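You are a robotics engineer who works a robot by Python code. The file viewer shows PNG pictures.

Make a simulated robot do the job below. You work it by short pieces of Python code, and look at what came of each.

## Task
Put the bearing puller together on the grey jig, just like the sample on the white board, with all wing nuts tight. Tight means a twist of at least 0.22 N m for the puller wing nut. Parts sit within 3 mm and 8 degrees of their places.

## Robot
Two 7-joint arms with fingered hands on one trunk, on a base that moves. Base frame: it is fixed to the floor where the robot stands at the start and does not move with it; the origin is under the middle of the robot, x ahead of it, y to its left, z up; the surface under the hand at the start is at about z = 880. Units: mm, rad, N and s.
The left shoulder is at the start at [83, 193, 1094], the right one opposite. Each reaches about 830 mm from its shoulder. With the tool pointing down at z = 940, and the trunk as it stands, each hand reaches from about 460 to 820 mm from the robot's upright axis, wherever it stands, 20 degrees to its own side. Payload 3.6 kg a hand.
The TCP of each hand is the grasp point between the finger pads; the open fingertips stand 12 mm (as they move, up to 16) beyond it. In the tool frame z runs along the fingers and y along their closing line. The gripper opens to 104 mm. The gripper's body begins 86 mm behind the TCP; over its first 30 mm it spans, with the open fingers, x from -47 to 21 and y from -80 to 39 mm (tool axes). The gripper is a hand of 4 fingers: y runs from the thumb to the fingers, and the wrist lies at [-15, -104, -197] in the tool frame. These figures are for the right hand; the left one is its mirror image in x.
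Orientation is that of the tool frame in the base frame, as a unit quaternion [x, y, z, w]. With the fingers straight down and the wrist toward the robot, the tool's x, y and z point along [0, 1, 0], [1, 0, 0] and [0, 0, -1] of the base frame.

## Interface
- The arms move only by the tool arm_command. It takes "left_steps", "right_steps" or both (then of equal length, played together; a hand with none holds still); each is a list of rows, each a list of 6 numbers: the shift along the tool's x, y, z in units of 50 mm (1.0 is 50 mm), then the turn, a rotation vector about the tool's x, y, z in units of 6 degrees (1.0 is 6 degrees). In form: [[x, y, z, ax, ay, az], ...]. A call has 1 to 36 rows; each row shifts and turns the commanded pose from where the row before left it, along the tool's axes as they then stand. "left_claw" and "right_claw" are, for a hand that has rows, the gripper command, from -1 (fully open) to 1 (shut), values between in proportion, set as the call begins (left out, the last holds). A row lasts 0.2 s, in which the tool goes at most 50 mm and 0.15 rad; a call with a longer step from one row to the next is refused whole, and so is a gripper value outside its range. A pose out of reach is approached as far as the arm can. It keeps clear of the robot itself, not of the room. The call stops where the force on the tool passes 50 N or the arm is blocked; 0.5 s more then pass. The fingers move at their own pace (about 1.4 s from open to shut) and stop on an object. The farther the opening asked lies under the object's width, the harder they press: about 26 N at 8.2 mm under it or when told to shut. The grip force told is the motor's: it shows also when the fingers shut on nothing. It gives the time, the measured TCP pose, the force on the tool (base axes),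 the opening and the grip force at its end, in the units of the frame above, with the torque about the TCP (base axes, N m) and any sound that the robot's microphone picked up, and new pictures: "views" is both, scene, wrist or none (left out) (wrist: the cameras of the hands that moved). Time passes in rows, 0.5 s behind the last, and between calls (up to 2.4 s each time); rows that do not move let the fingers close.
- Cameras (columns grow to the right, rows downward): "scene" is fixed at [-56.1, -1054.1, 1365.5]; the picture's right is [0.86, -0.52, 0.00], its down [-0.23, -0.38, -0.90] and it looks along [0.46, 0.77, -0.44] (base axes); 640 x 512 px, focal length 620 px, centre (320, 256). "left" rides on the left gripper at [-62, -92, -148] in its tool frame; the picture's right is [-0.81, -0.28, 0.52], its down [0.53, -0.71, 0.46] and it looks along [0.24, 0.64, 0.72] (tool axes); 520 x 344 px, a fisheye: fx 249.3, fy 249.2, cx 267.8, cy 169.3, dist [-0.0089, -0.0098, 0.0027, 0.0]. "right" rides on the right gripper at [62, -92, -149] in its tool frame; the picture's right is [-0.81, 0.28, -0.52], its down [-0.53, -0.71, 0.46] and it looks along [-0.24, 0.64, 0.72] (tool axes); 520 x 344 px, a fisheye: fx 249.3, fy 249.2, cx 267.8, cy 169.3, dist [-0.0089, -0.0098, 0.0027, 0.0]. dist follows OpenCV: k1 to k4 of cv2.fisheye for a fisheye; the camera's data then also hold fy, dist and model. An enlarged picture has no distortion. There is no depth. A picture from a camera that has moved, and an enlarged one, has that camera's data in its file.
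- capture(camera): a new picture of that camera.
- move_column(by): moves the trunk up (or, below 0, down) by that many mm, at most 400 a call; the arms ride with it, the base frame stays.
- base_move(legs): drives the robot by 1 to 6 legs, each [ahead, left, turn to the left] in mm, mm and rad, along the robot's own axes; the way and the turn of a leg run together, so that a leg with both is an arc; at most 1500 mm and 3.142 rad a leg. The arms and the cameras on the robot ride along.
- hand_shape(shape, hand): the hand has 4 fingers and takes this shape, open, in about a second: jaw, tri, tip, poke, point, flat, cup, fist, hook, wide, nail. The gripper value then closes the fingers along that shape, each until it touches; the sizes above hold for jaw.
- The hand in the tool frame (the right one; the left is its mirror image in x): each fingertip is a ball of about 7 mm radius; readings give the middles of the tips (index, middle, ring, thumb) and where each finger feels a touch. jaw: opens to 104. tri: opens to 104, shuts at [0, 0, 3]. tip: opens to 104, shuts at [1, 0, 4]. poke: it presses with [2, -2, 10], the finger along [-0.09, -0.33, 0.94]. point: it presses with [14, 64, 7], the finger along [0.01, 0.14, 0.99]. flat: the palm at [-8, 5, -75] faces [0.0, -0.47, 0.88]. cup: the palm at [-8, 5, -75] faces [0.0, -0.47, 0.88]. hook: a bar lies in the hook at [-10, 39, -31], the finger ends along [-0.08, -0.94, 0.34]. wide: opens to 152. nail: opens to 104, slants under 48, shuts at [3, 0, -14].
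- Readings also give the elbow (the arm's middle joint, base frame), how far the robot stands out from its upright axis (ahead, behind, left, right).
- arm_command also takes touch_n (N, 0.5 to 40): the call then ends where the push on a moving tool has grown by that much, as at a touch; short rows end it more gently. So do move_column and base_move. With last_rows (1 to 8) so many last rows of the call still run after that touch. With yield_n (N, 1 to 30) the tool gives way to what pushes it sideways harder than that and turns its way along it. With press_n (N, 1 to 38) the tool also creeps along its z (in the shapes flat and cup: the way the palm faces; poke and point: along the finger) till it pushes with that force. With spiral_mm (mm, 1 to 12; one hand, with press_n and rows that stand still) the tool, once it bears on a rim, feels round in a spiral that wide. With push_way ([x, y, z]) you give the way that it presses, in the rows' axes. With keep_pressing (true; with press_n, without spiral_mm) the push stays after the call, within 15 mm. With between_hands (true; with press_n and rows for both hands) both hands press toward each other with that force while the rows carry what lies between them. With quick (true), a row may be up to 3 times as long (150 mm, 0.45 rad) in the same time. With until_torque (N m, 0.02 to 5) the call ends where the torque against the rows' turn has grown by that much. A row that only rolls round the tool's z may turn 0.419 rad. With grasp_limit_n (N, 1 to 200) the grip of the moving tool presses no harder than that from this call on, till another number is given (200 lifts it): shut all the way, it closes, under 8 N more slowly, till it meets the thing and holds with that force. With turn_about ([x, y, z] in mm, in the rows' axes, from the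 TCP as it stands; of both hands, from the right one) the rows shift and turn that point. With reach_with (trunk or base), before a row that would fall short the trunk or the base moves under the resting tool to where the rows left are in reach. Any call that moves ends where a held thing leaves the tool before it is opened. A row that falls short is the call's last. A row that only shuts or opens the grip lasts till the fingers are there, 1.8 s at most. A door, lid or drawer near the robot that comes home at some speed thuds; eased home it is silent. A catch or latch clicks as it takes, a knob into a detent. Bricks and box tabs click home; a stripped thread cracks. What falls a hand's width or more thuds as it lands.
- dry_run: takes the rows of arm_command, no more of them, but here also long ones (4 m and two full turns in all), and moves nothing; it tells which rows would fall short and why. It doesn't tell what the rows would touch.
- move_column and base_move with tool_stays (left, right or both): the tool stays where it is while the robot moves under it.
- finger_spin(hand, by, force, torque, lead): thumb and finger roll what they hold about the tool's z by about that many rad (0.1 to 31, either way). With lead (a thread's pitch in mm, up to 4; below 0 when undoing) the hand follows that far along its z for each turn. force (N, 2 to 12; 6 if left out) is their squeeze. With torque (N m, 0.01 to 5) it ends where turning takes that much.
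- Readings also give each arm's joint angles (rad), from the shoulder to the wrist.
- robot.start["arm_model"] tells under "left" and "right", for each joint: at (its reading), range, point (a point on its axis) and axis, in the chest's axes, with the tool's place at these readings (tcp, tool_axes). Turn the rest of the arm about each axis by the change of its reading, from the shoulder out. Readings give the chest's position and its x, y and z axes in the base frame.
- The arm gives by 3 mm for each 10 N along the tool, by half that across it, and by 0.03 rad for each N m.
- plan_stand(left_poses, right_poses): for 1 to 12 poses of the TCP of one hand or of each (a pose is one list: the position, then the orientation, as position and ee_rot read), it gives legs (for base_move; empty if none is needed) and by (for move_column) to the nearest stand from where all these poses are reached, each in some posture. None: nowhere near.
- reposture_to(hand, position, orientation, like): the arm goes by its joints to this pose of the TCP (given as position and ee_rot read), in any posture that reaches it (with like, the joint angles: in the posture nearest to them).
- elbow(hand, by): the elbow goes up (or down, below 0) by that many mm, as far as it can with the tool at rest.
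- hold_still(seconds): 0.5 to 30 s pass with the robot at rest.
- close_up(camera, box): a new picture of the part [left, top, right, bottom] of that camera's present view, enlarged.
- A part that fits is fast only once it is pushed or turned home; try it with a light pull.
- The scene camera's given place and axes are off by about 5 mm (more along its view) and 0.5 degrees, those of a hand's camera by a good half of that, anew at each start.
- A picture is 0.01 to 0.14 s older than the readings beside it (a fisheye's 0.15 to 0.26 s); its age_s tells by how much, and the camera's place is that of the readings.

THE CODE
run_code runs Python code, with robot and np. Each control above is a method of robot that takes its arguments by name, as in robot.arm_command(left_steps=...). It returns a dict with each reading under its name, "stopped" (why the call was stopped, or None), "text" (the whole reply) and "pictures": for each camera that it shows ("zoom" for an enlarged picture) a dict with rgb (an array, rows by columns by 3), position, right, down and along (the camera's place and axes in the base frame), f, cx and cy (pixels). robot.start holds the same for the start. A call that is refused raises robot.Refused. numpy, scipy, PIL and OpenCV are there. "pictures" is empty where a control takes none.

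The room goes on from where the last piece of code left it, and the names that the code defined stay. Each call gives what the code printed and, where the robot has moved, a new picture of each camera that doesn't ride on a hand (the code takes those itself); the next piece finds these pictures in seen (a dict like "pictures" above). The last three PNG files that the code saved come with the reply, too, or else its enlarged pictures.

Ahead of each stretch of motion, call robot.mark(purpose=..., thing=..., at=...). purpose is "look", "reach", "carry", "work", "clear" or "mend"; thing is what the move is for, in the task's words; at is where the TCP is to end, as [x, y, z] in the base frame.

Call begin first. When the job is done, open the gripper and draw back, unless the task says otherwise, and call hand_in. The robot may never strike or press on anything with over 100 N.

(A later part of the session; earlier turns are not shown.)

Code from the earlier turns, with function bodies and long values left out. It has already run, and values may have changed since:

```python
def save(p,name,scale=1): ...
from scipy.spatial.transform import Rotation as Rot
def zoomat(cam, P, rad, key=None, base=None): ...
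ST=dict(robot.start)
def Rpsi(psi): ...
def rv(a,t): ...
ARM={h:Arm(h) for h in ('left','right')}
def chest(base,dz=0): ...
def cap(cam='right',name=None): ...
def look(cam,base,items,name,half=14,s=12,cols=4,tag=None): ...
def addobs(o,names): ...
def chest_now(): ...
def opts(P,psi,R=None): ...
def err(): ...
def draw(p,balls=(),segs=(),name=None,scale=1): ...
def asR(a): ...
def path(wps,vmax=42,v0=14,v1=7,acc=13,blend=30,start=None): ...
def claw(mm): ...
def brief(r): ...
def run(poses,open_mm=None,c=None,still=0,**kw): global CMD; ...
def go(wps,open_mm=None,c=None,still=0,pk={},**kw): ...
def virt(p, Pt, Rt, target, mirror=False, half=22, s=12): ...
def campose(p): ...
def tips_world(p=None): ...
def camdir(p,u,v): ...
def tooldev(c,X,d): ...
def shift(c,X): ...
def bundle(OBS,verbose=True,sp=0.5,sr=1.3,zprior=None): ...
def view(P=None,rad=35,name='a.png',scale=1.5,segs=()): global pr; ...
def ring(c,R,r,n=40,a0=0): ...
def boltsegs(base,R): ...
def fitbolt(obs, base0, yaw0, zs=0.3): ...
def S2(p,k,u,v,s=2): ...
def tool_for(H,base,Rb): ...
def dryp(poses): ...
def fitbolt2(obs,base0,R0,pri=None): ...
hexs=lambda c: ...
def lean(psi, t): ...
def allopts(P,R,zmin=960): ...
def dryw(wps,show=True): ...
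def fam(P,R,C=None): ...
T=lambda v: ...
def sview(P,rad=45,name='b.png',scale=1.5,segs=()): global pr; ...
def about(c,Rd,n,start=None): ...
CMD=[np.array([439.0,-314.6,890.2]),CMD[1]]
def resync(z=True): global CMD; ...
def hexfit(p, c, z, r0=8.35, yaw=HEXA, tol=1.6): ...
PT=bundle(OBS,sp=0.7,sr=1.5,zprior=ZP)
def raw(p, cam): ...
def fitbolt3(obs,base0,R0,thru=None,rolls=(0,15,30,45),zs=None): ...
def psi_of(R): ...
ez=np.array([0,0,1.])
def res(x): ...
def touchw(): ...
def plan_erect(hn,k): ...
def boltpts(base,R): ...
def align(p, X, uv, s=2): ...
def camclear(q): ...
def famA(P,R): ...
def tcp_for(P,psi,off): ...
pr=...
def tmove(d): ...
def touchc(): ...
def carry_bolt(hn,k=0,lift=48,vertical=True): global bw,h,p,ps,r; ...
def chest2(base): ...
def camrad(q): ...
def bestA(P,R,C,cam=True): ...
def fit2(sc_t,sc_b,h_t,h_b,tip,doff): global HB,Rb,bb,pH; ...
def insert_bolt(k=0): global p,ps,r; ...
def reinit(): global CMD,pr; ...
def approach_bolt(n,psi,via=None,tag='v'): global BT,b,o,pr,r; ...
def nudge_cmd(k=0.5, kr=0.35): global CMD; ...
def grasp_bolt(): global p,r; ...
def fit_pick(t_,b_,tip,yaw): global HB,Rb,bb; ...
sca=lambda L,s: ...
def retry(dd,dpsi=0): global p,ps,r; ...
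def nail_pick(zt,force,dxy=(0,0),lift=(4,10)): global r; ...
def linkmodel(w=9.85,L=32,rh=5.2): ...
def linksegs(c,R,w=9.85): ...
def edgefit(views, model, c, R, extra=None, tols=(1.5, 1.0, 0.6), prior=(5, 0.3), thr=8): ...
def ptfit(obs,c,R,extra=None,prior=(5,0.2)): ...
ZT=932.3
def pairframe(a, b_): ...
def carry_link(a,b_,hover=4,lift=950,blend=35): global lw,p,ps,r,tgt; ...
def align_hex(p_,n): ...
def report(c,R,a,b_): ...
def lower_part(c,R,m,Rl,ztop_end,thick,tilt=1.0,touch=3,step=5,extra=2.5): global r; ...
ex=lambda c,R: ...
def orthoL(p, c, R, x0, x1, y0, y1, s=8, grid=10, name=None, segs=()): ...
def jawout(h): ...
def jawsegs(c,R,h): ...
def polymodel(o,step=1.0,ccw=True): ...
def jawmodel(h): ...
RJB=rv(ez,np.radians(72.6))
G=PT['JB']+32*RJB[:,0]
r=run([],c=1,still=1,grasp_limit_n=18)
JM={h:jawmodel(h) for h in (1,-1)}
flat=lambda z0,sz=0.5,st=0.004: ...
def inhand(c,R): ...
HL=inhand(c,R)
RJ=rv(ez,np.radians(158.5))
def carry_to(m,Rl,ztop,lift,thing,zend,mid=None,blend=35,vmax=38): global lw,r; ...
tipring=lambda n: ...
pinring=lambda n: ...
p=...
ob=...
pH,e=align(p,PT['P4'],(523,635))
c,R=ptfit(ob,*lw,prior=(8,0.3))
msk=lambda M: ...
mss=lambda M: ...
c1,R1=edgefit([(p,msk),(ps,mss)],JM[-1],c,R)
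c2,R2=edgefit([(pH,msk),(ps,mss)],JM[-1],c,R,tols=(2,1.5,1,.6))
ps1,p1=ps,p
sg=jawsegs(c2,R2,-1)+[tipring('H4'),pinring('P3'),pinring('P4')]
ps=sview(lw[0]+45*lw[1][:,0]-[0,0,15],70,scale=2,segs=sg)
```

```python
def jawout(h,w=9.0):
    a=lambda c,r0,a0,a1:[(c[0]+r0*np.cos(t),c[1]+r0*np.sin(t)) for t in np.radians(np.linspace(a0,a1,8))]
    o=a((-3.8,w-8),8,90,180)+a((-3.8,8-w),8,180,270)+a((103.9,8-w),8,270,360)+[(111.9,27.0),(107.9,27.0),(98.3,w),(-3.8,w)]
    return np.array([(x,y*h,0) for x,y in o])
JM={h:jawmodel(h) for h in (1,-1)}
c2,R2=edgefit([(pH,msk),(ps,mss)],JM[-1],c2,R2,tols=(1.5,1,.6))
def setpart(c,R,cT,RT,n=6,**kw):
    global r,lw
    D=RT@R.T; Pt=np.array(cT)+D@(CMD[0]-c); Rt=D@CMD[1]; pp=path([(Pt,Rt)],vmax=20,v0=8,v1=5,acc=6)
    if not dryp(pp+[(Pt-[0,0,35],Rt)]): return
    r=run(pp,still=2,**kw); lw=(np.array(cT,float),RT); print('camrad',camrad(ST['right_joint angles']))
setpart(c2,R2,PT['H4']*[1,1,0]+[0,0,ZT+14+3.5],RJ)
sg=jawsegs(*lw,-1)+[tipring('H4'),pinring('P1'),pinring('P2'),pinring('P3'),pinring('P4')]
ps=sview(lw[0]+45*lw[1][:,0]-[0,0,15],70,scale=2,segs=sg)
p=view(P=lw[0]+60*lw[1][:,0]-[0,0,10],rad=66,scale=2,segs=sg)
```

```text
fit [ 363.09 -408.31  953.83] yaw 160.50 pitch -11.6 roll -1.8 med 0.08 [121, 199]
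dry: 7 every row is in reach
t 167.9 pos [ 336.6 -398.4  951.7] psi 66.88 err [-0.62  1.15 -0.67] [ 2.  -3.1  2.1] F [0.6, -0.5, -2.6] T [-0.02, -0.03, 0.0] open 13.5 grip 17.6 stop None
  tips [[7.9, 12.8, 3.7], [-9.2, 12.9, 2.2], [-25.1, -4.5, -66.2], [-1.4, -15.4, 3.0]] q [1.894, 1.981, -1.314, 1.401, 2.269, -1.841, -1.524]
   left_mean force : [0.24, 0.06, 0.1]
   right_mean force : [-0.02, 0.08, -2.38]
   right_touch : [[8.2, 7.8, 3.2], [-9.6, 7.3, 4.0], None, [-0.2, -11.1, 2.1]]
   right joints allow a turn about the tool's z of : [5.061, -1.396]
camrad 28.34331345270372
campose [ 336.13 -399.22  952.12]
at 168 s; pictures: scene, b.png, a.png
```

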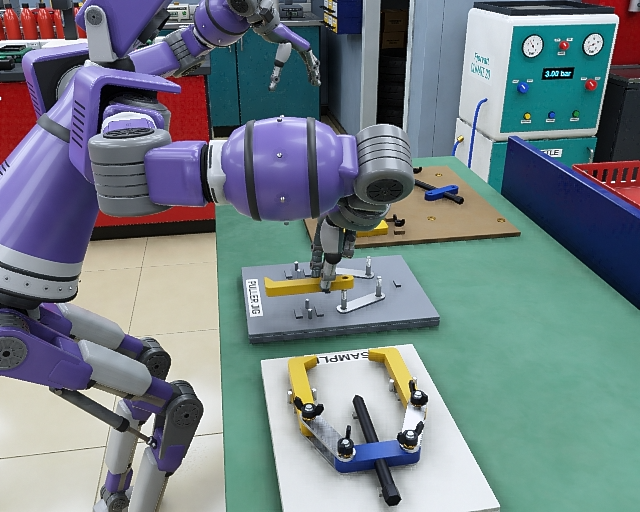

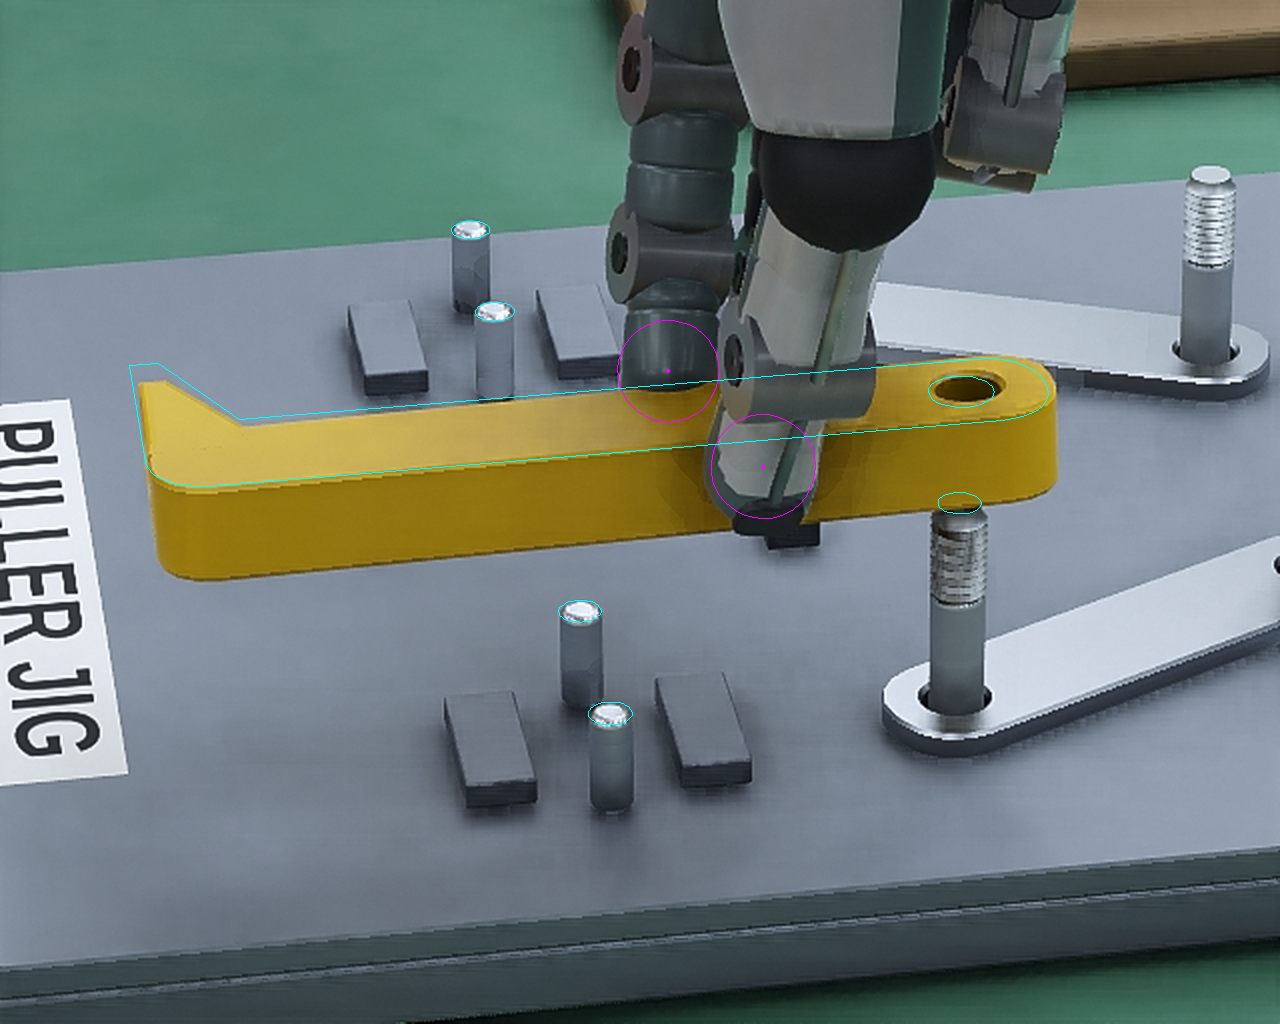

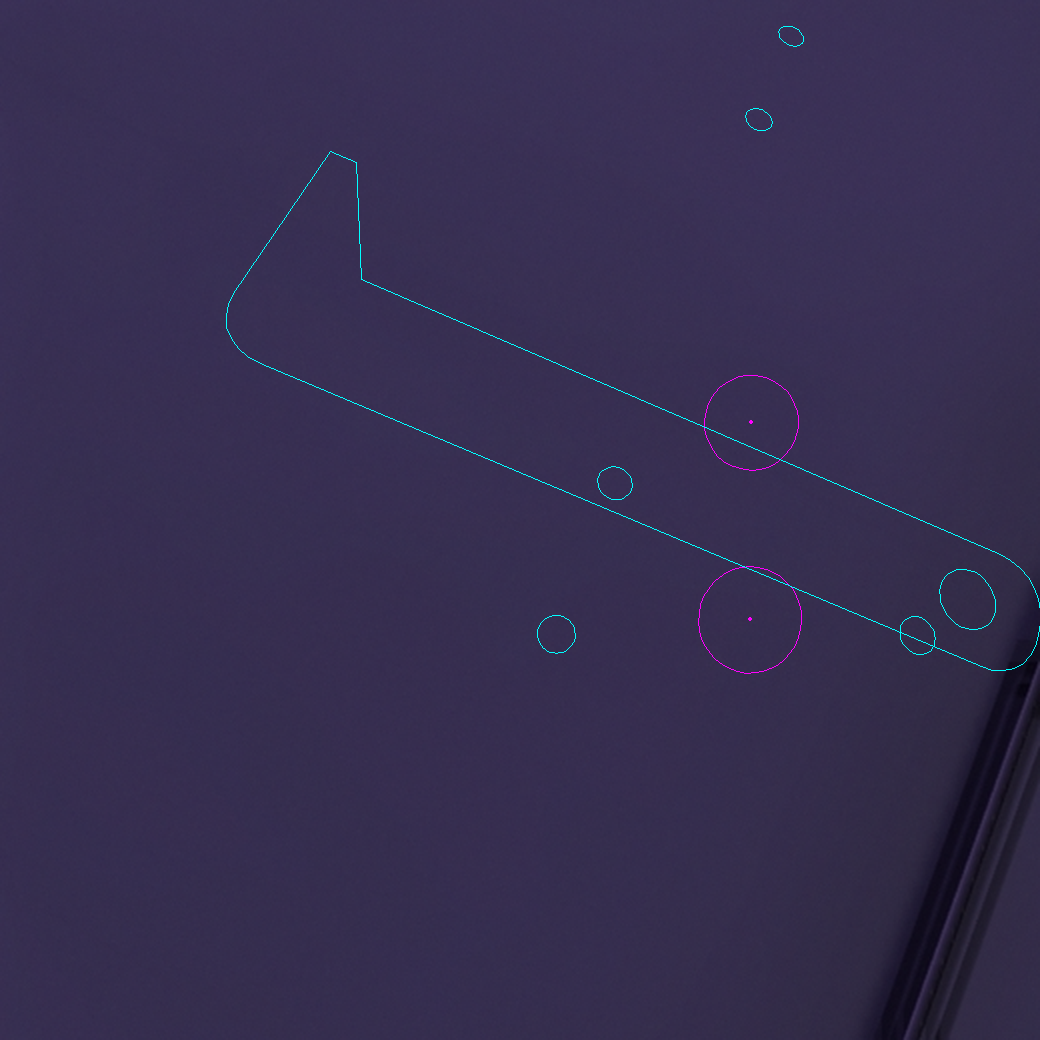

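```python
def jawmodel2(h):
    MP,MN=jawmodel(h); k=len(MP)-36; MP=MP.copy(); MP[k:]*=5.0/4.6
    return np.vstack([MP,MP[:k]-[0,0,14]]),np.vstack([MN,MN[:k]])
JM={h:jawmodel2(h) for h in (1,-1)}
mskH=lambda M:(M[:,0]>52)&((M[:,2]==0)|(M[:,1]>8))
mskS=lambda M:((M[:,0]>52)|(M[:,0]<12))&((M[:,2]==0)|(M[:,1]>4))
def sh(p_,e): q=dict(p_); q['position']=p_['position']+np.array(e); return q
pH=sh(p1,(-1.65,-0.45,-1.3))
ob=[S2(ps1,(111.9,-27,0),139,493),S2(ps1,(107.9,-27,0),163,488),S2(ps1,(98.3,-9,0),245,527),S2(ps1,(0,0,0),948,359),
    S2(pH,(111.9,-27,0),335,196),S2(pH,(107.9,-27,0),357,205),S2(pH,(98.3,-9,0),365,311)]
c,R=ptfit(ob,c2,R2,prior=(3,0.1)); print(c,np.degrees(np.arcsin(R[2,:2])))
c3,R3=edgefit([(pH,mskH),(ps1,mskS)],JM[-1],c,R,tols=(1.2,1,.6))
D=RJ@R2.T; cp=lw[0]+D@(c3-c2); Rp=D@R3; print('pred',cp,np.degrees(np.arcsin(Rp[2,:2])),np.degrees(np.arctan2(Rp[1,0],Rp[0,0])))
c4,R4=edgefit([(ps,mskS)],JM[-1],cp,Rp,tols=(1.5,1,.6),prior=(0.7,0.02))
print('hole bottom - tip',c4-14*R4[:,2]-PT['H4']*[1,1,0]-[0,0,ZT])
j2=lambda c,R,h:jawsegs(c,R,h)+[c+(jawout(h)-[0,0,14])@R.T]
draw(ps,(),j2(c4,R4,-1),name='b.png',scale=2); draw(pH,(),j2(c3,R3,-1),name='a.png',scale=2)
```

```text
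[ 363.39 -408.19  954.14] [-11.68   2.35]
fit [ 361.63 -410.72  955.84] yaw 159.27 pitch -12.4 roll 0.6 med 0.09 [183, 293]
pred [ 363.39 -412.83  951.97] [-0.79  2.71] 157.31890071508627
fit [ 363.57 -413.29  952.46] yaw 157.64 pitch -1.4 roll 3.7 med 0.07 [278]
hole bottom - tip [-0.98 -3.87  6.19]
at 168 s; pictures: b.png, a.png
```

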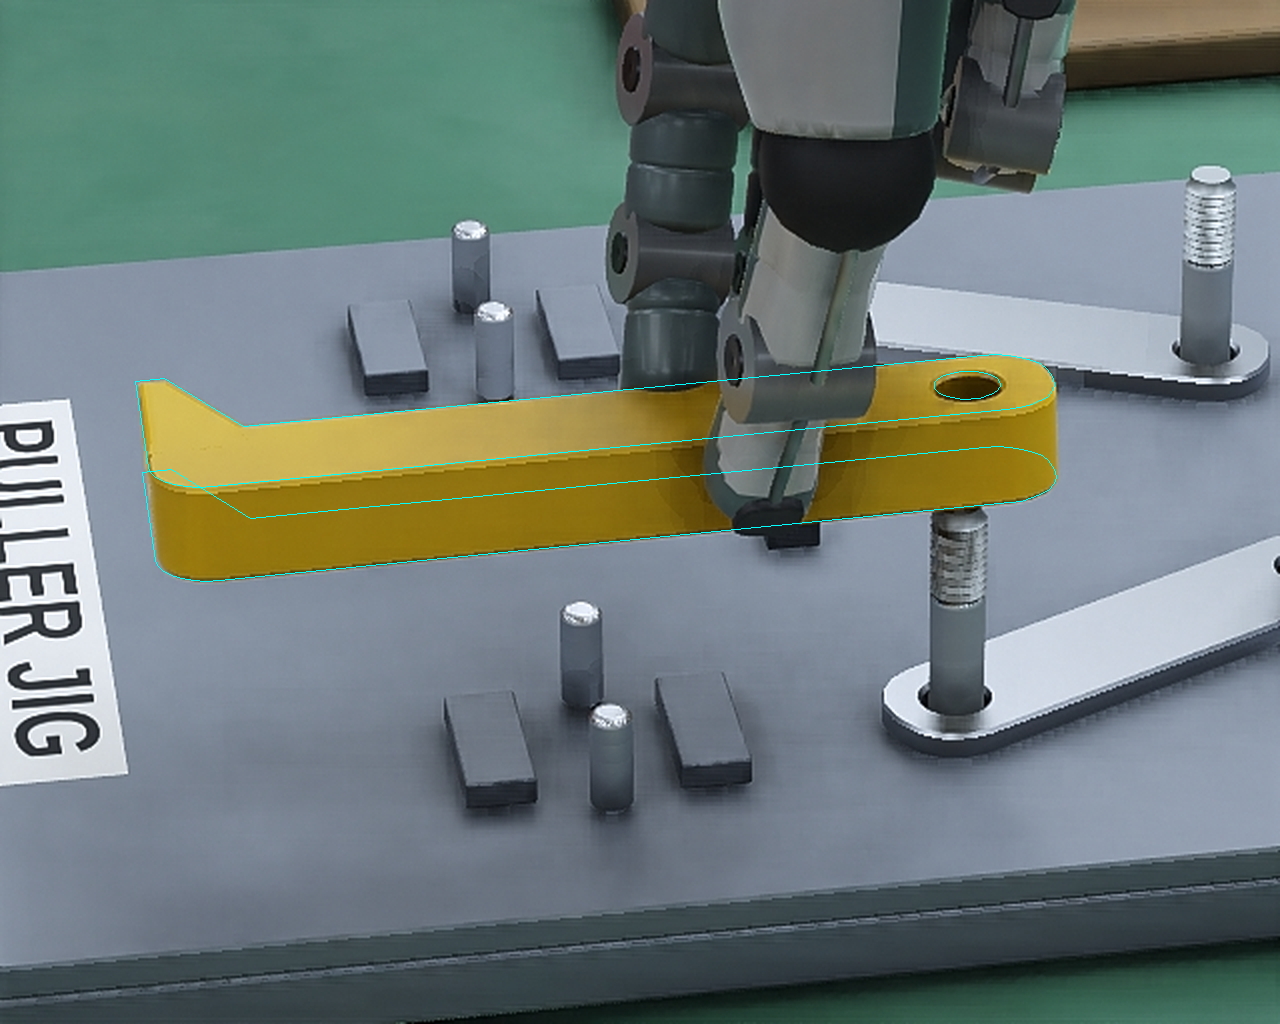

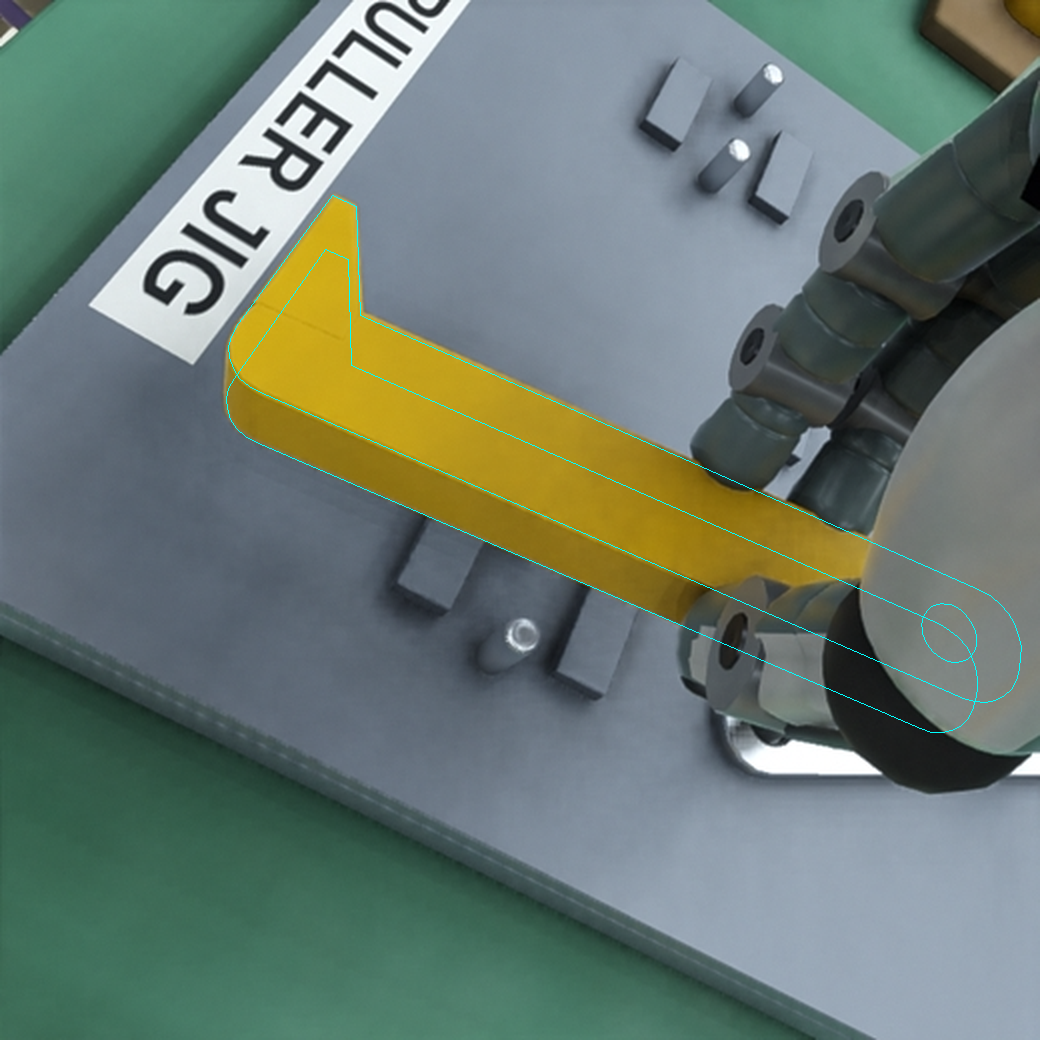

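```python
c5=c4+np.array([0.2,0.35,-0.2])
lower_part(c5,R4,PT['H4'],RJ,915.6,14,tilt=1.0,touch=2,step=4,extra=1.5)
lw=(PT['H4']*[1,1,0]+[0,0,915.6],RJ)
sg=jawsegs(*lw,-1)+[tipring('H4')]
ps=sview(lw[0]+45*lw[1][:,0]+[0,0,10],70,scale=2,segs=sg)
```

```text
dry: 14 every row is in reach
t 171.1 pos [ 337.9 -397.8  917.5] psi 67.41 err [ 0.14 -0.36  2.43] [-1.3 -0.3 -4.5] F [0.8, 0.1, -2.3] T [0.0, -0.07, 0.03] open 13.5 grip 18.3 stop stopped in row 14 (right hand): the force on the tool changed by as much as was asked; the commanded pose now lies on the row's line, as far along as the tool got
  tips [[7.9, 12.8, 3.7], [-9.4, 13.5, 2.8], [-25.1, -4.5, -66.2], [-1.4, -15.4, 3.0]] q [1.911, 1.955, -1.449, 1.353, 2.318, -1.801, -1.616]
   right_touch : [[7.8, 8.4, 3.8], [-10.9, 7.7, 3.2], None, [-1.5, -10.4, 3.1]]
   right joints allow a turn about the tool's z of : [5.061, -1.396]
   stopped in row 14 (right hand) : the force on the tool changed by as much as was asked; the commanded pose now lies on the row's line, as far along as the tool got
left to go 0.9311572613714816
campose [ 337.33 -395.93  915.68]
at 171 s; pictures: scene, b.png
```

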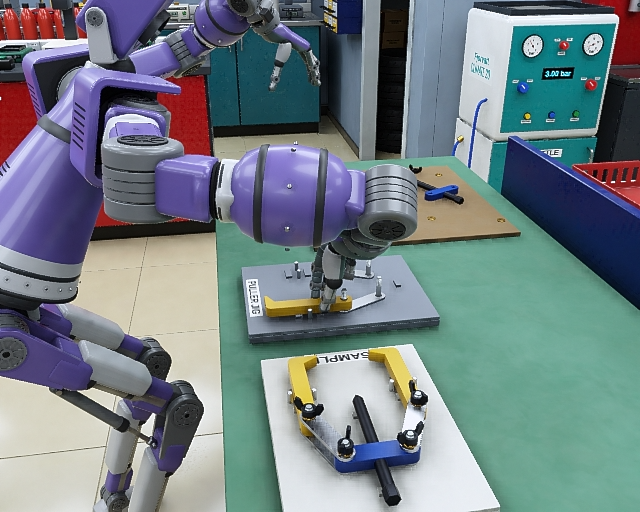

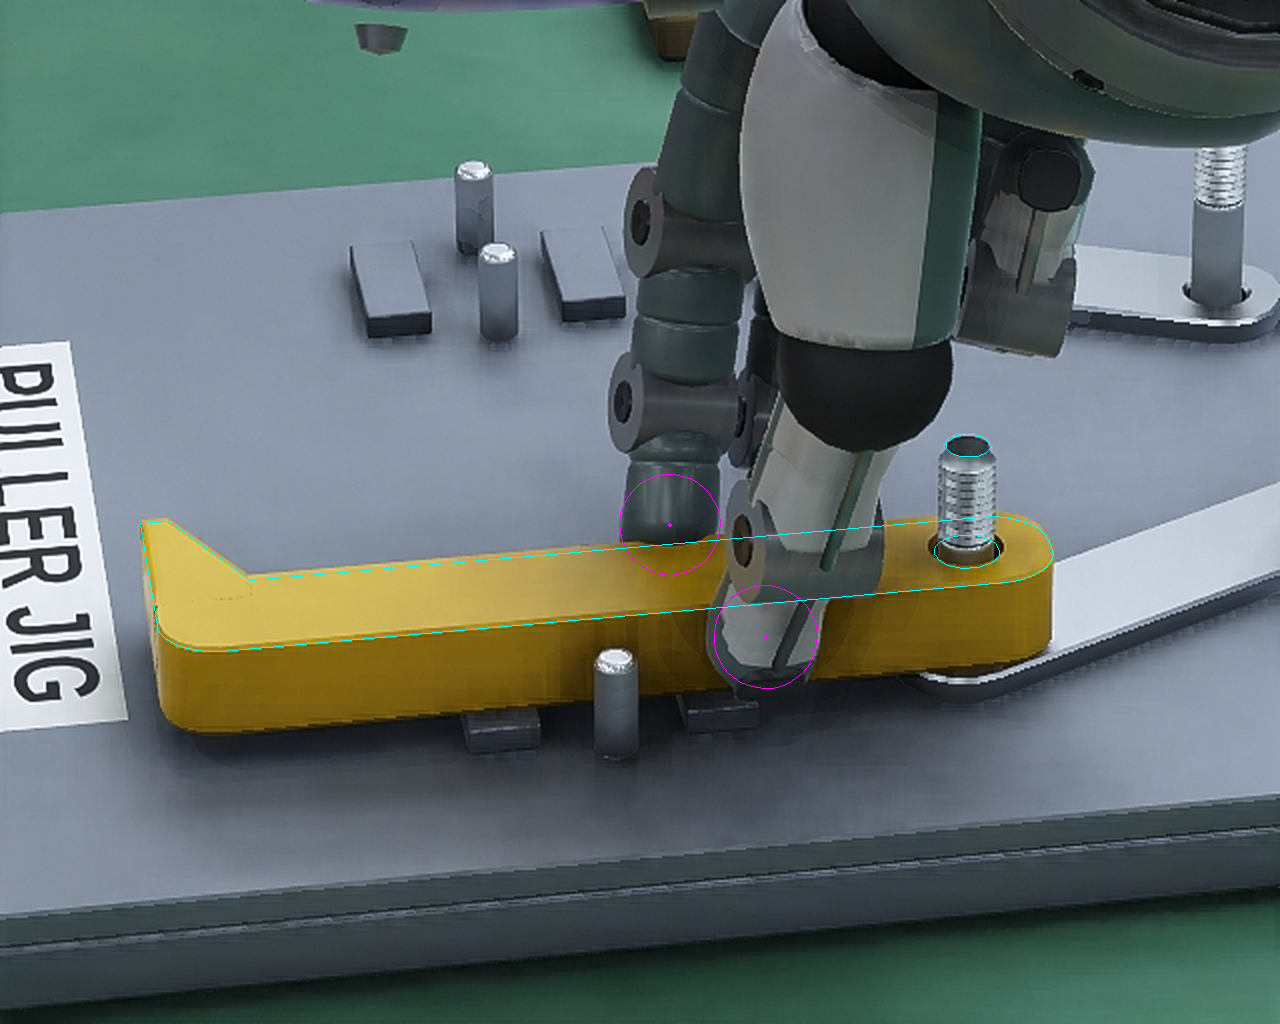

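```python
RJA=rv(ez,np.radians(-18.4)); G=PT['JA']+71*RJA[:,0]; GH=PT['H1']+71*RJ[:,0]
print(G,GH)
w=[((CMD[0][0],CMD[0][1],960),CMD[1]),((G[0],G[1],960),71.6),((G[0],G[1],903),71.6),((G[0],G[1],975),71.6),((520,-240,980),10.),((450,-270,980),-50.),((GH[0],GH[1],975),-111.5),((GH[0],GH[1],914),-111.5)]
dryw(w)
for P_,ps_ in (((G[0],G[1],903),71.6),((GH[0],GH[1],950),-111.5),((GH[0],GH[1],914),-111.5)):
    for f in fam(np.array(P_),Rpsi(ps_)): print(P_,ps_,round(f[0],2),np.round(f[1],2),np.round(f[2]),round(camrad(f[1])))
print(ST['robot x, y, heading'],ST['trunk travel left (down, up)'])
```

```text
[ 550.47 -197.51  904.79] [ 342.23 -272.58  897.6 ]
right hand would fall short: row 7, 8 (row 7: joint 4 at its end (1 is at the shoulder); short by 100.0 mm and 0.977 rad; the last pose is in reach with the trunk moved by 100.0 mm; with reach_with the robot looks for a place from which the rows are in reach)
(np.float64(550.4703518725308), np.float64(-197.50770427278644), 903) 71.6 0.73 [ 2.1   1.55 -1.51  1.78  2.13 -1.24 -1.07] [ 246. -349. 1096.] 71
(np.float64(550.4703518725308), np.float64(-197.50770427278644), 903) 71.6 0.11 [-1.04  1.59  1.63  1.78  2.13 -1.24 -1.07] [ 246. -349. 1096.] 71
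(np.float64(342.23187887289123), np.float64(-272.576638505215), 950) -111.5 -9 [0. 0. 0. 0. 0. 0. 0.] [0. 0. 0.] 79
(np.float64(342.23187887289123), np.float64(-272.576638505215), 950) -111.5 -9 [0. 0. 0. 0. 0. 0. 0.] [0. 0. 0.] 79
(np.float64(342.23187887289123), np.float64(-272.576638505215), 914) -111.5 -9 [0. 0. 0. 0. 0. 0. 0.] [0. 0. 0.] 79
(np.float64(342.23187887289123), np.float64(-272.576638505215), 914) -111.5 -9 [0. 0. 0. 0. 0. 0. 0.] [0. 0. 0.] 79
[111.0, 147.7, 0.037] [-328.0, 208.0]
at 171 s; pictures: scene
```

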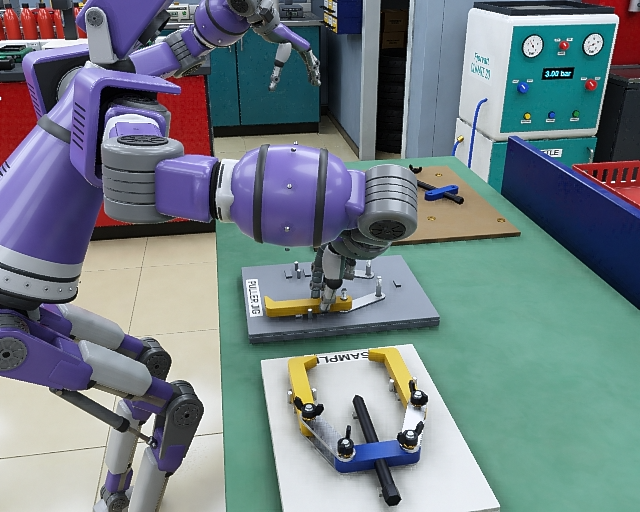

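```python
for s_ in (72,32):
    G=PT['JA']+s_*RJA[:,0]; GH=PT['H1']+s_*RJ[:,0]
    w=[((CMD[0][0],CMD[0][1],960),CMD[1]),((520,-280,980),-10.),((G[0],G[1],960),-108.4),((G[0],G[1],903),-108.4),((G[0],G[1],975),-108.4),((500,-260,980),-20.),((GH[0],GH[1],975),68.5),((GH[0],GH[1],914),68.5)]
    dryw(w)
    for P_,ps_ in (((G[0],G[1],903),-108.4),((G[0],G[1],960),-108.4),((GH[0],GH[1],950),68.5),((GH[0],GH[1],914),68.5)):
        print(np.round(P_),ps_)
        o_=ARM['right'].solve(np.array(P_),Rpsi(ps_),*chest_now(),phis=np.radians(np.arange(-180,180,8)))
        o_=[x for x in o_ if x[0]>-0.15 and x[2][2]>940 and x[1][5]<0]
        for f in sorted(o_,key=lambda x:x[2][2])[::2]: print('   ',round(f[0],2),np.round(f[1],2),np.round(f[2]),round(camrad(f[1])))
print([j['range'] for j in robot.start['arm_model']['right']['joints']] if 'joints' in robot.start['arm_model']['right'] else robot.start['arm_model']['right'])
```

```text
4] [432. 105. 941.] 88
    -0.09 [-0.8   2.02  1.34  2.    1.39 -2.09  2.74] [ 369. -301. 1122.] 90
    0.03 [-0.56  2.06  1.05  2.    1.47 -1.97  2.76] [ 370. -296. 1154.] 88
    0.15 [-0.38  2.13  0.81  2.    1.54 -1.85  2.77] [ 371. -286. 1186.] 86
    0.24 [-0.25  2.22  0.62  2.    1.61 -1.73  2.77] [ 373. -272. 1215.] 83
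    0.24 [-0.16  2.31  0.47  2.    1.68 -1.61  2.76] [ 375. -254. 1243.] 80
    0.15 [-0.1   2.42  0.34  2.    1.75 -1.49  2.74] [ 378. -232. 1267.] 76
    0.04 [-0.06  2.53  0.24  2.    1.82 -1.37  2.71] [ 381. -207. 1289.] 71
    -0.13 [ 2.99 -0.27  2.69  2.    2.88 -0.65  1.93] [ 418.   40. 1307.] 36
[ 551. -198.  960.] -108.4
    0.03 [ 1.54 -0.37  0.55  1.98 -1.65 -1.9   0.53] [454.  69. 948.] 91
    -0.15 [ 1.69 -0.55  0.79  1.98 -1.79 -1.67  0.56] [453. 115. 994.] 89
    -0.12 [-0.53  2.05  1.2   1.98  1.52 -2.13  2.7 ] [ 364. -298. 1162.] 90
    -0.0 [-0.33  2.1   0.94  1.98  1.59 -2.01  2.7 ] [ 360. -290. 1193.] 88
    0.12 [-0.18  2.18  0.73  1.98  1.66 -1.89  2.69] [ 357. -278. 1224.] 85
    0.24 [-0.06  2.27  0.56  1.98  1.73 -1.77  2.68] [ 355. -263. 1252.] 81
    -0.1 [ 2.97 -0.5   2.42  1.98 -2.94 -0.78  1.43] [ 402.  101. 1290.] 37
    -0.02 [ 0.1   2.58  0.2   1.98  1.94 -1.42  2.59] [ 353. -194. 1321.] 66
    -0.13 [ 0.12  2.69  0.11  1.98  2.02 -1.31  2.54] [ 355. -166. 1337.] 60
[ 341. -272.  950.] 68.5
    -0.04 [-0.08  0.9   1.39  2.06  2.03 -2.05 -0.95] [ 110. -305.  958.] 29
    0.07 [-0.27  0.92  1.46  2.06  2.07 -1.94 -1.02] [  88. -309.  983.] 28
    0.17 [-0.46  0.93  1.54  2.06  2.12 -1.83 -1.08] [  70. -311. 1011.] 30
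    0.28 [-0.65  0.93  1.61  2.06  2.17 -1.73 -1.15] [  55. -312. 1042.] 35
    0.31 [-0.84  0.92  1.69  2.06  2.22 -1.63 -1.22] [  45. -310. 1074.] 42
    0.12 [-1.03  0.9   1.76  2.06  2.29 -1.53 -1.3 ] [  38. -307. 1107.] 49
    -0.06 [-1.21  0.88  1.82  2.06  2.36 -1.44 -1.39] [  37. -303. 1140.] 56
    -0.1 [ 2.35  0.28  1.47  2.06 -2.01 -2.11  2.72] [ 489. -142. 1159.] 90
    0.01 [ 2.47  0.27  1.52  2.06 -2.05 -2.    2.78] [ 481. -140. 1192.] 89
    0.12 [ 2.59  0.27  1.57  2.06 -2.09 -1.89  2.84] [ 468. -140. 1223.] 88
    0.09 [ 2.71  0.27  1.61  2.06 -2.14 -1.79  2.91] [ 452. -141. 1252.] 88
    0.02 [ 2.83  0.28  1.66  2.06 -2.19 -1.68  2.98] [ 432. -144. 1279.] 88
    -0.05 [ 2.95  0.29  1.71  2.06 -2.25 -1.59  3.06] [ 408. -148. 1303.] 88
    -0.14 [ 3.07  0.31  1.75  2.06 -2.32 -1.49  3.14] [ 382. -154. 1323.] 89
    -0.11 [ 0.52  2.68 -1.22  2.06 -2.79 -1.14 -2.62] [ 229. -202. 1362.] 92
[ 341. -272.  914.] 68.5
    0.09 [-0.24  0.85  1.36  2.07  1.98 -1.91 -1.09] [  79. -297.  965.] 25
    0.21 [-0.42  0.87  1.42  2.07  2.03 -1.8  -1.15] [  63. -302.  994.] 30
    0.32 [-0.6   0.89  1.48  2.07  2.09 -1.69 -1.21] [  50. -305. 1025.] 37
    0.37 [-0.78  0.89  1.54  2.07  2.15 -1.58 -1.27] [  41. -306. 1058.] 45
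    0.19 [-0.97  0.89  1.61  2.07  2.21 -1.48 -1.34] [  36. -306. 1092.] 53
    0.0 [-1.15  0.88  1.68  2.07  2.29 -1.39 -1.42] [  37. -305. 1126.] 60
    -0.07 [ 2.28  0.29  1.57  2.07 -1.92 -2.08  2.71] [ 492. -145. 1134.] 89
    0.04 [ 2.4   0.29  1.61  2.07 -1.96 -1.96  2.76] [ 486. -146. 1167.] 88
    0.16 [ 2.52  0.3   1.65  2.07 -2.01 -1.85  2.81] [ 475. -149. 1199.] 87
    0.13 [ 2.64  0.31  1.69  2.07 -2.06 -1.74  2.87] [ 460. -152. 1230.] 86
    0.07 [ 2.76  0.33  1.73  2.07 -2.12 -1.63  2.93] [ 441. -158. 1257.] 86
    0.0 [ 2.88  0.35  1.77  2.07 -2.18 -1.53  3.  ] [ 419. -164. 1282.] 86
    -0.07 [ 3.    0.37  1.81  2.07 -2.25 -1.43  3.07] [ 394. -172. 1303.] 86
    -0.03 [ 0.6   2.55 -1.21  2.07 -2.9  -1.01 -2.55] [ 210. -234. 1341.] 92
    -0.03 [ 0.47  2.59 -1.21  2.07 -2.76 -1.05 -2.69] [ 242. -223. 1346.] 91
every row is in reach
[ 513. -185.  903.] -108.4
    -0.08 [ 2.44  1.16 -1.9   2.16  1.47 -2.09  2.87] [ 356. -309. 1130.] 91
    0.05 [ 2.69  1.11 -2.2   2.16  1.53 -1.96  2.88] [ 356. -302. 1164.] 90
    0.1 [ 2.87  1.03 -2.43  2.16  1.59 -1.83  2.88] [ 357. -291. 1197.] 88
    -0.04 [ 2.99  0.93 -2.61  2.16  1.65 -1.71  2.87] [ 359. -275. 1228.] 86
    0.14 [-0.07  2.32  0.4   2.16  1.71 -1.58  2.86] [ 361. -255. 1257.] 82
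    0.14 [-0.01  2.43  0.29  2.16  1.77 -1.45  2.84] [ 364. -231. 1282.] 79
    -0.15 [ 3.06 -0.33  2.71  2.16  2.91 -0.57  1.94] [ 400.   59. 1317.] 43
[ 513. -185.  960.] -108.4
    -0.1 [ 1.54 -0.5   0.6   2.14 -1.75 -1.8   0.45] [440. 106. 956.] 91
    -0.11 [-0.42  2.01  1.1   2.14  1.62 -2.12  2.83] [ 348. -305. 1171.] 91
    0.01 [-0.21  2.08  0.84  2.14  1.67 -1.99  2.82] [ 343. -296. 1204.] 89
    0.14 [-0.06  2.17  0.64  2.14  1.73 -1.87  2.8 ] [ 339. -283. 1236.] 87
    0.19 [ 0.12  2.38  0.35  2.14  1.84 -1.62  2.74] [ 334. -243. 1292.] 79
    -0.04 [ 0.19  2.6   0.16  2.14  1.96 -1.38  2.66] [ 332. -190. 1336.] 69
[ 379. -287.  950.] 68.5
    -0.13 [ 0.19  0.96  1.2   1.95  1.92 -2.13 -0.93] [ 161. -311.  946.] 30
    0.09 [-0.2   1.02  1.35  1.95  2.02 -1.91 -1.04] [ 119. -323.  993.] 28
    0.2 [-0.41  1.04  1.45  1.95  2.08 -1.81 -1.1 ] [ 102. -327. 1020.] 32
    0.3 [-0.63  1.05  1.56  1.95  2.14 -1.7  -1.16] [  89. -328. 1049.] 37
    0.3 [-0.86  1.04  1.67  1.95  2.21 -1.61 -1.23] [  79. -328. 1080.] 44
    0.08 [-1.07  1.03  1.77  1.95  2.28 -1.51 -1.3 ] [  74. -326. 1112.] 50
    -0.12 [-1.28  1.    1.86  1.95  2.36 -1.43 -1.38] [  73. -321. 1144.] 57
    0.39 [ 1.68  2.18 -1.21  1.95  2.45 -1.35 -1.47] [  76. -316. 1175.] 63
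    0.31 [ 1.5   2.22 -1.15  1.95  2.55 -1.27 -1.57] [  83. -308. 1206.] 69
    0.21 [ 1.34  2.27 -1.11  1.95  2.66 -1.21 -1.68] [  94. -299. 1235.] 74
    0.09 [ 1.19  2.32 -1.08  1.95  2.77 -1.16 -1.8 ] [ 108. -289. 1262.] 79
    -0.03 [ 1.05  2.37 -1.06  1.95  2.9  -1.13 -1.92] [ 126. -277. 1286.] 83
    -0.05 [ 3.01  0.31  1.82  1.95 -2.26 -1.54 -3.05] [ 396. -155. 1312.] 90
    -0.02 [ 0.55  2.59 -1.1   1.95 -2.86 -1.14 -2.45] [ 225. -225. 1347.] 91
    -0.12 [ 0.32  2.68 -1.15  1.95 -2.63 -1.23 -2.68] [ 283. -198. 1353.] 92
[ 379. -287.  914.] 68.5
    0.01 [ 0.01  0.92  1.2   1.96  1.89 -2.   -1.06] [ 130. -306.  948.] 23
    -0.01 [ 2.98  2.18 -1.88  1.96  1.94 -1.88 -1.1 ] [ 111. -314.  974.] 26
    0.18 [ 2.79  2.15 -1.81  1.96  2.   -1.77 -1.15] [  96. -319. 1002.] 32
    0.34 [ 2.58  2.13 -1.72  1.96  2.07 -1.67 -1.21] [  84. -323. 1032.] 39
    0.44 [ 2.37  2.12 -1.63  1.96  2.14 -1.56 -1.27] [  76. -325. 1063.] 47
    0.45 [ 2.16  2.12 -1.53  1.96  2.21 -1.46 -1.34] [  72. -325. 1095.] 54
    0.44 [ 1.95  2.13 -1.43  1.96  2.29 -1.37 -1.41] [  73. -324. 1128.] 61
    0.42 [ 1.74  2.15 -1.34  1.96  2.39 -1.28 -1.5 ] [  77. -320. 1160.] 67
    0.37 [ 1.55  2.18 -1.27  1.96  2.49 -1.21 -1.59] [  86. -315. 1190.] 73
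    0.26 [ 1.37  2.22 -1.2   1.96  2.6  -1.14 -1.7 ] [  98. -308. 1220.] 78
    0.13 [ 1.2   2.26 -1.16  1.96  2.73 -1.08 -1.82] [ 114. -300. 1247.] 82
    0.0 [ 1.05  2.31 -1.12  1.96  2.86 -1.04 -1.95] [ 134. -291. 1271.] 86
    -0.14 [ 0.9   2.36 -1.1   1.96  3.   -1.02 -2.09] [ 156. -280. 1292.] 88
    -0.1 [ 3.06  0.4   1.91  1.96 -2.28 -1.38 -3.04] [ 380. -180. 1310.] 89
    -0.13 [ 0.04  2.7  -1.19  1.96 -2.38 -1.29 -2.95] [ 353. -192. 1323.] 90
    -0.09 [ 0.15  2.66 -1.16  1.96 -2.48 -1.22 -2.86] [ 324. -204. 1332.] 91
    -0.04 [ 0.27  2.61 -1.13  1.96 -2.59 -1.15 -2.75] [ 295. -217. 1336.] 91
{'at': [1.21265, 2.24868, -0.18605, 2.1848, 2.07781, -1.06203, 0.41748], 'range': [[-1.15192, 2.96706], [-0.40143, 2.56563], [-2.56563, 2.56563], [0.03491, 2.51327], [-2.86234, 2.86234], [-2.00713, 2.00713], [-3.00197, 3.00197]], 'point': [[20.0, -124.6, 0.0], [20.0, -192.6, 0.0], [-35.0, -265.5, 20.6], [-149.3, -439.0, 93.9], [-87.9, -426.9, 167.7], [55.1, -357.6, 282.1], [106.8, -357.6, 263.3]], 'axis': [[0.0, -1.0, 0.0], [-0.3505, 0.0, -0.9366], [-0.5874, -0.7789, 0.2198], [-0.652, 0.6164, 0.4415], [0.7302, 0.3539, 0.5844], [0.1383, -0.9142, 0.3809], [0.94, 0.0001, -0.3411]], 'slides': [False, False, False, False, False, False, False], 'tcp': [250.2, -342.5, 173.7], 'tool_axes': [[0.0, 1.0, 0.0002], [0.8381, -0.0001, 0.5455], [0.5455, 0.0002, -0.8381]]}
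at 171 s; pictures: scene
```

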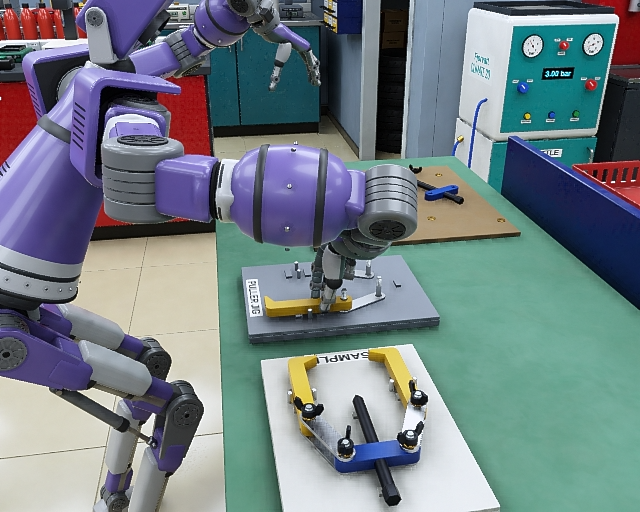

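```python
G=PT['JA']+32*RJA[:,0]
up=tmove((0,0,-50))
pp=path([(up,CMD[1]),((470,-300,975),-10.),((G[0],G[1],955),-100.),((G[0],G[1],930),-108.4)],v0=7,v1=8)
if dryp(pp+[(np.array([G[0],G[1],902.6]),Rpsi(-108.4))]):
    robot.mark(purpose='clear',thing='jaw',at=up.tolist())
    r=run([],open_mm=28,still=1)
    robot.mark(purpose='reach',thing='jaw',at=[float(G[0]),float(G[1]),902.6])
    r=run(pp,still=1); print('camrad',camrad(ST['right_joint angles']))
    p=view(P=PT['JA']+55*RJA[:,0],rad=75,scale=2,segs=jawsegs(PT['JA'],RJA,1))
    ps=sview(np.array([370,-350,915.]),100,scale=1.5)
```

```text
dry: 28 every row is in reach
t 172.4 pos [ 337.8 -397.8  917.5] psi 67.51 err [ 0.04 -0.36  0.  ] [ 1.2  1.2 -2.7] F [0.5, 0.1, 0.4] T [-0.01, 0.0, 0.01] open 27.6 grip 0.1 stop None
  tips [[8.0, 20.7, 4.5], [-8.9, 21.3, 3.6], [-25.3, -7.0, -57.6], [0.6, -21.7, 2.8]] q [1.909, 1.953, -1.449, 1.351, 2.318, -1.803, -1.614]
   left_mean force : [0.09, 0.1, -0.08]
   right_mean force : [0.02, 0.04, -0.35]
   right joints allow a turn about the tool's z of : [5.061, -1.396]
t 178.6 pos [ 513.3 -184.   930. ] psi -108.64 err [-0.16  1.2   0.  ] [ 1.  -6.2 -4.2] F [0.3, 0.4, 0.0] T [0.01, 0.01, 0.03] open 27.4 grip 0.0 stop None
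  tips [[8.0, 20.7, 4.5], [-8.9, 21.3, 3.6], [-24.7, -6.8, -56.0], [0.6, -21.7, 2.8]] q [0.035, 2.365, 0.358, 2.159, 1.78, -1.573, 2.815]
   right joints allow a turn about the tool's z of : [0.524, -2.094]
camrad 80.74792715826896
campose [ 512.24 -184.68  930.33]
at 179 s; pictures: scene, a.png, b.png
```

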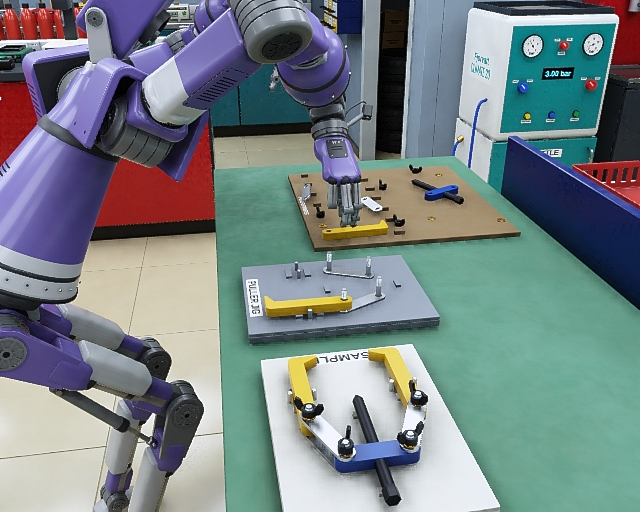

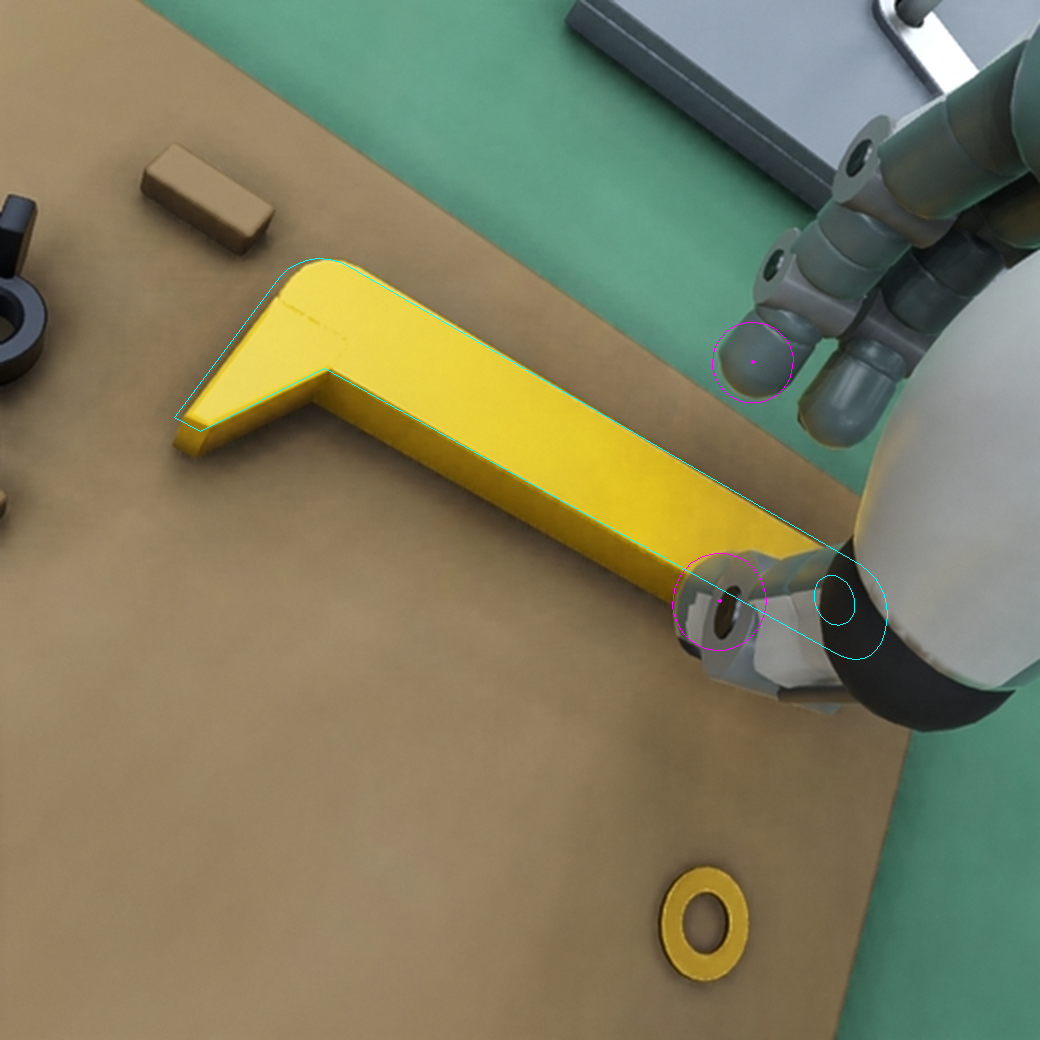

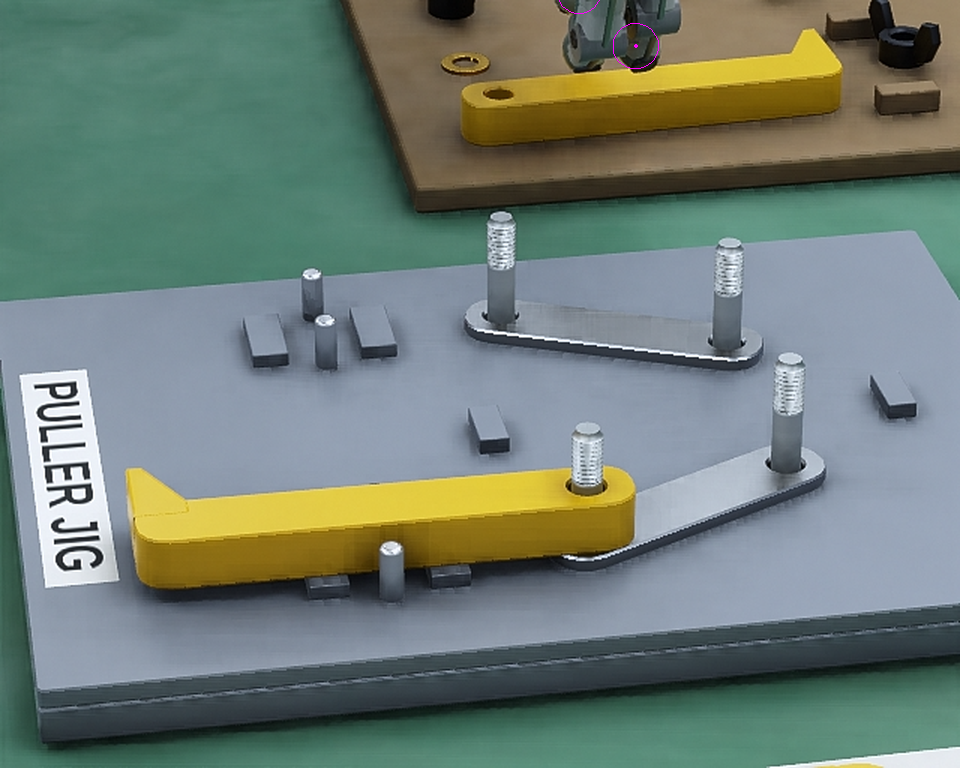

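```python
for n,q,rad in (('N2',(628.1,-197,900),24),('W1',PT['W1'],14),('LB',(PT['LBa']+PT['LBb'])/2,50),('W2',PT['W2'],14)):
    try: zoomat('right',np.array(q,float),rad,key='v9'+n,base=pr)
    except Exception as e: print(n,e)
save(pr,'c.png',2)
c,R=edgefit([(p,lambda M:(M[:,0]>45)&(M[:,2]==0))],JM[1],PT['JA'],RJA,extra=flat(904.8),tols=(2,1.2,.6))
H=inhand(c,R)
# want the hole at tool x=-32, y=-1
d=np.array([H[0][0]+32,H[0][1]+1.0,0]); print('shift',d); G2=tmove(d)
r=go([((G2[0],G2[1],912),CMD[1]),((G2[0],G2[1],902.6),CMD[1])],pk=dict(v0=8,v1=3,blend=3),touch_n=4)
if r['stopped']: resync()
r=run([],c=1,still=1,grasp_limit_n=200)
p=view(P=PT['JA']+60*RJA[:,0],rad=62,scale=2,segs=jawsegs(c,R,1))
c,R=edgefit([(p,lambda M:(M[:,0]>52)&(M[:,2]==0))],JM[1],c,R,extra=flat(904.8),tols=(2,1.2,.6)); HL=inhand(c,R); HJ0=HL; pJ0=p; prJ0=pr
```

```text
fit [ 482.29 -174.74  903.16] yaw -20.03 pitch -1.3 roll -4.0 med 0.08 [170]
in hand [-31.69   0.21  27.  ] [-72.59 -29.01  23.79]
shift [0.31 1.21 0.  ]
t 180.2 pos [ 513.9 -185.4  904. ] psi -108.42 err [0.52 1.05 1.4 ] [ 0.7 -8.2 -0.3] F [0.9, 0.3, -0.4] T [0.02, 0.02, -0.03] open 27.4 grip 0.1 stop None
  tips [[8.0, 20.7, 4.5], [-8.9, 21.3, 3.6], [-24.7, -6.8, -56.0], [0.6, -21.7, 2.8]] q [-0.037, 2.37, 0.344, 2.162, 1.731, -1.518, 2.859]
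   right joints allow a turn about the tool's z of : [0.524, -1.047]
t 181.3 pos [ 514.  -185.2  903.8] psi -108.42 err [0.62 1.25 1.2 ] [ 0.7 -8.2 -0.3] F [0.5, -0.6, 2.0] T [-0.03, 0.01, 0.05] open 14.5 grip 25.8 stop None
  tips [[8.2, 13.4, 4.1], [-9.2, 14.2, 3.4], [-24.9, -7.0, -57.4], [0.1, -14.9, 2.4]] q [-0.038, 2.368, 0.344, 2.164, 1.73, -1.517, 2.859]
   left_mean force : [0.0, -0.11, 0.01]
   right_mean force : [0.04, -0.12, 0.48]
   right_touch : [[8.3, 8.9, 4.3], [-9.4, 9.0, 2.5], None, [0.1, -9.7, 3.1]]
   right joints allow a turn about the tool's z of : [0.524, -1.047]
fit [ 483.06 -173.11  903.46] yaw -19.32 pitch -0.9 roll -3.1 med 0.06 [157]
in hand [-32.11  -1.05  -1.39] [-58.7  -24.8   14.18]
at 181 s; pictures: scene, c.png, a.png
```

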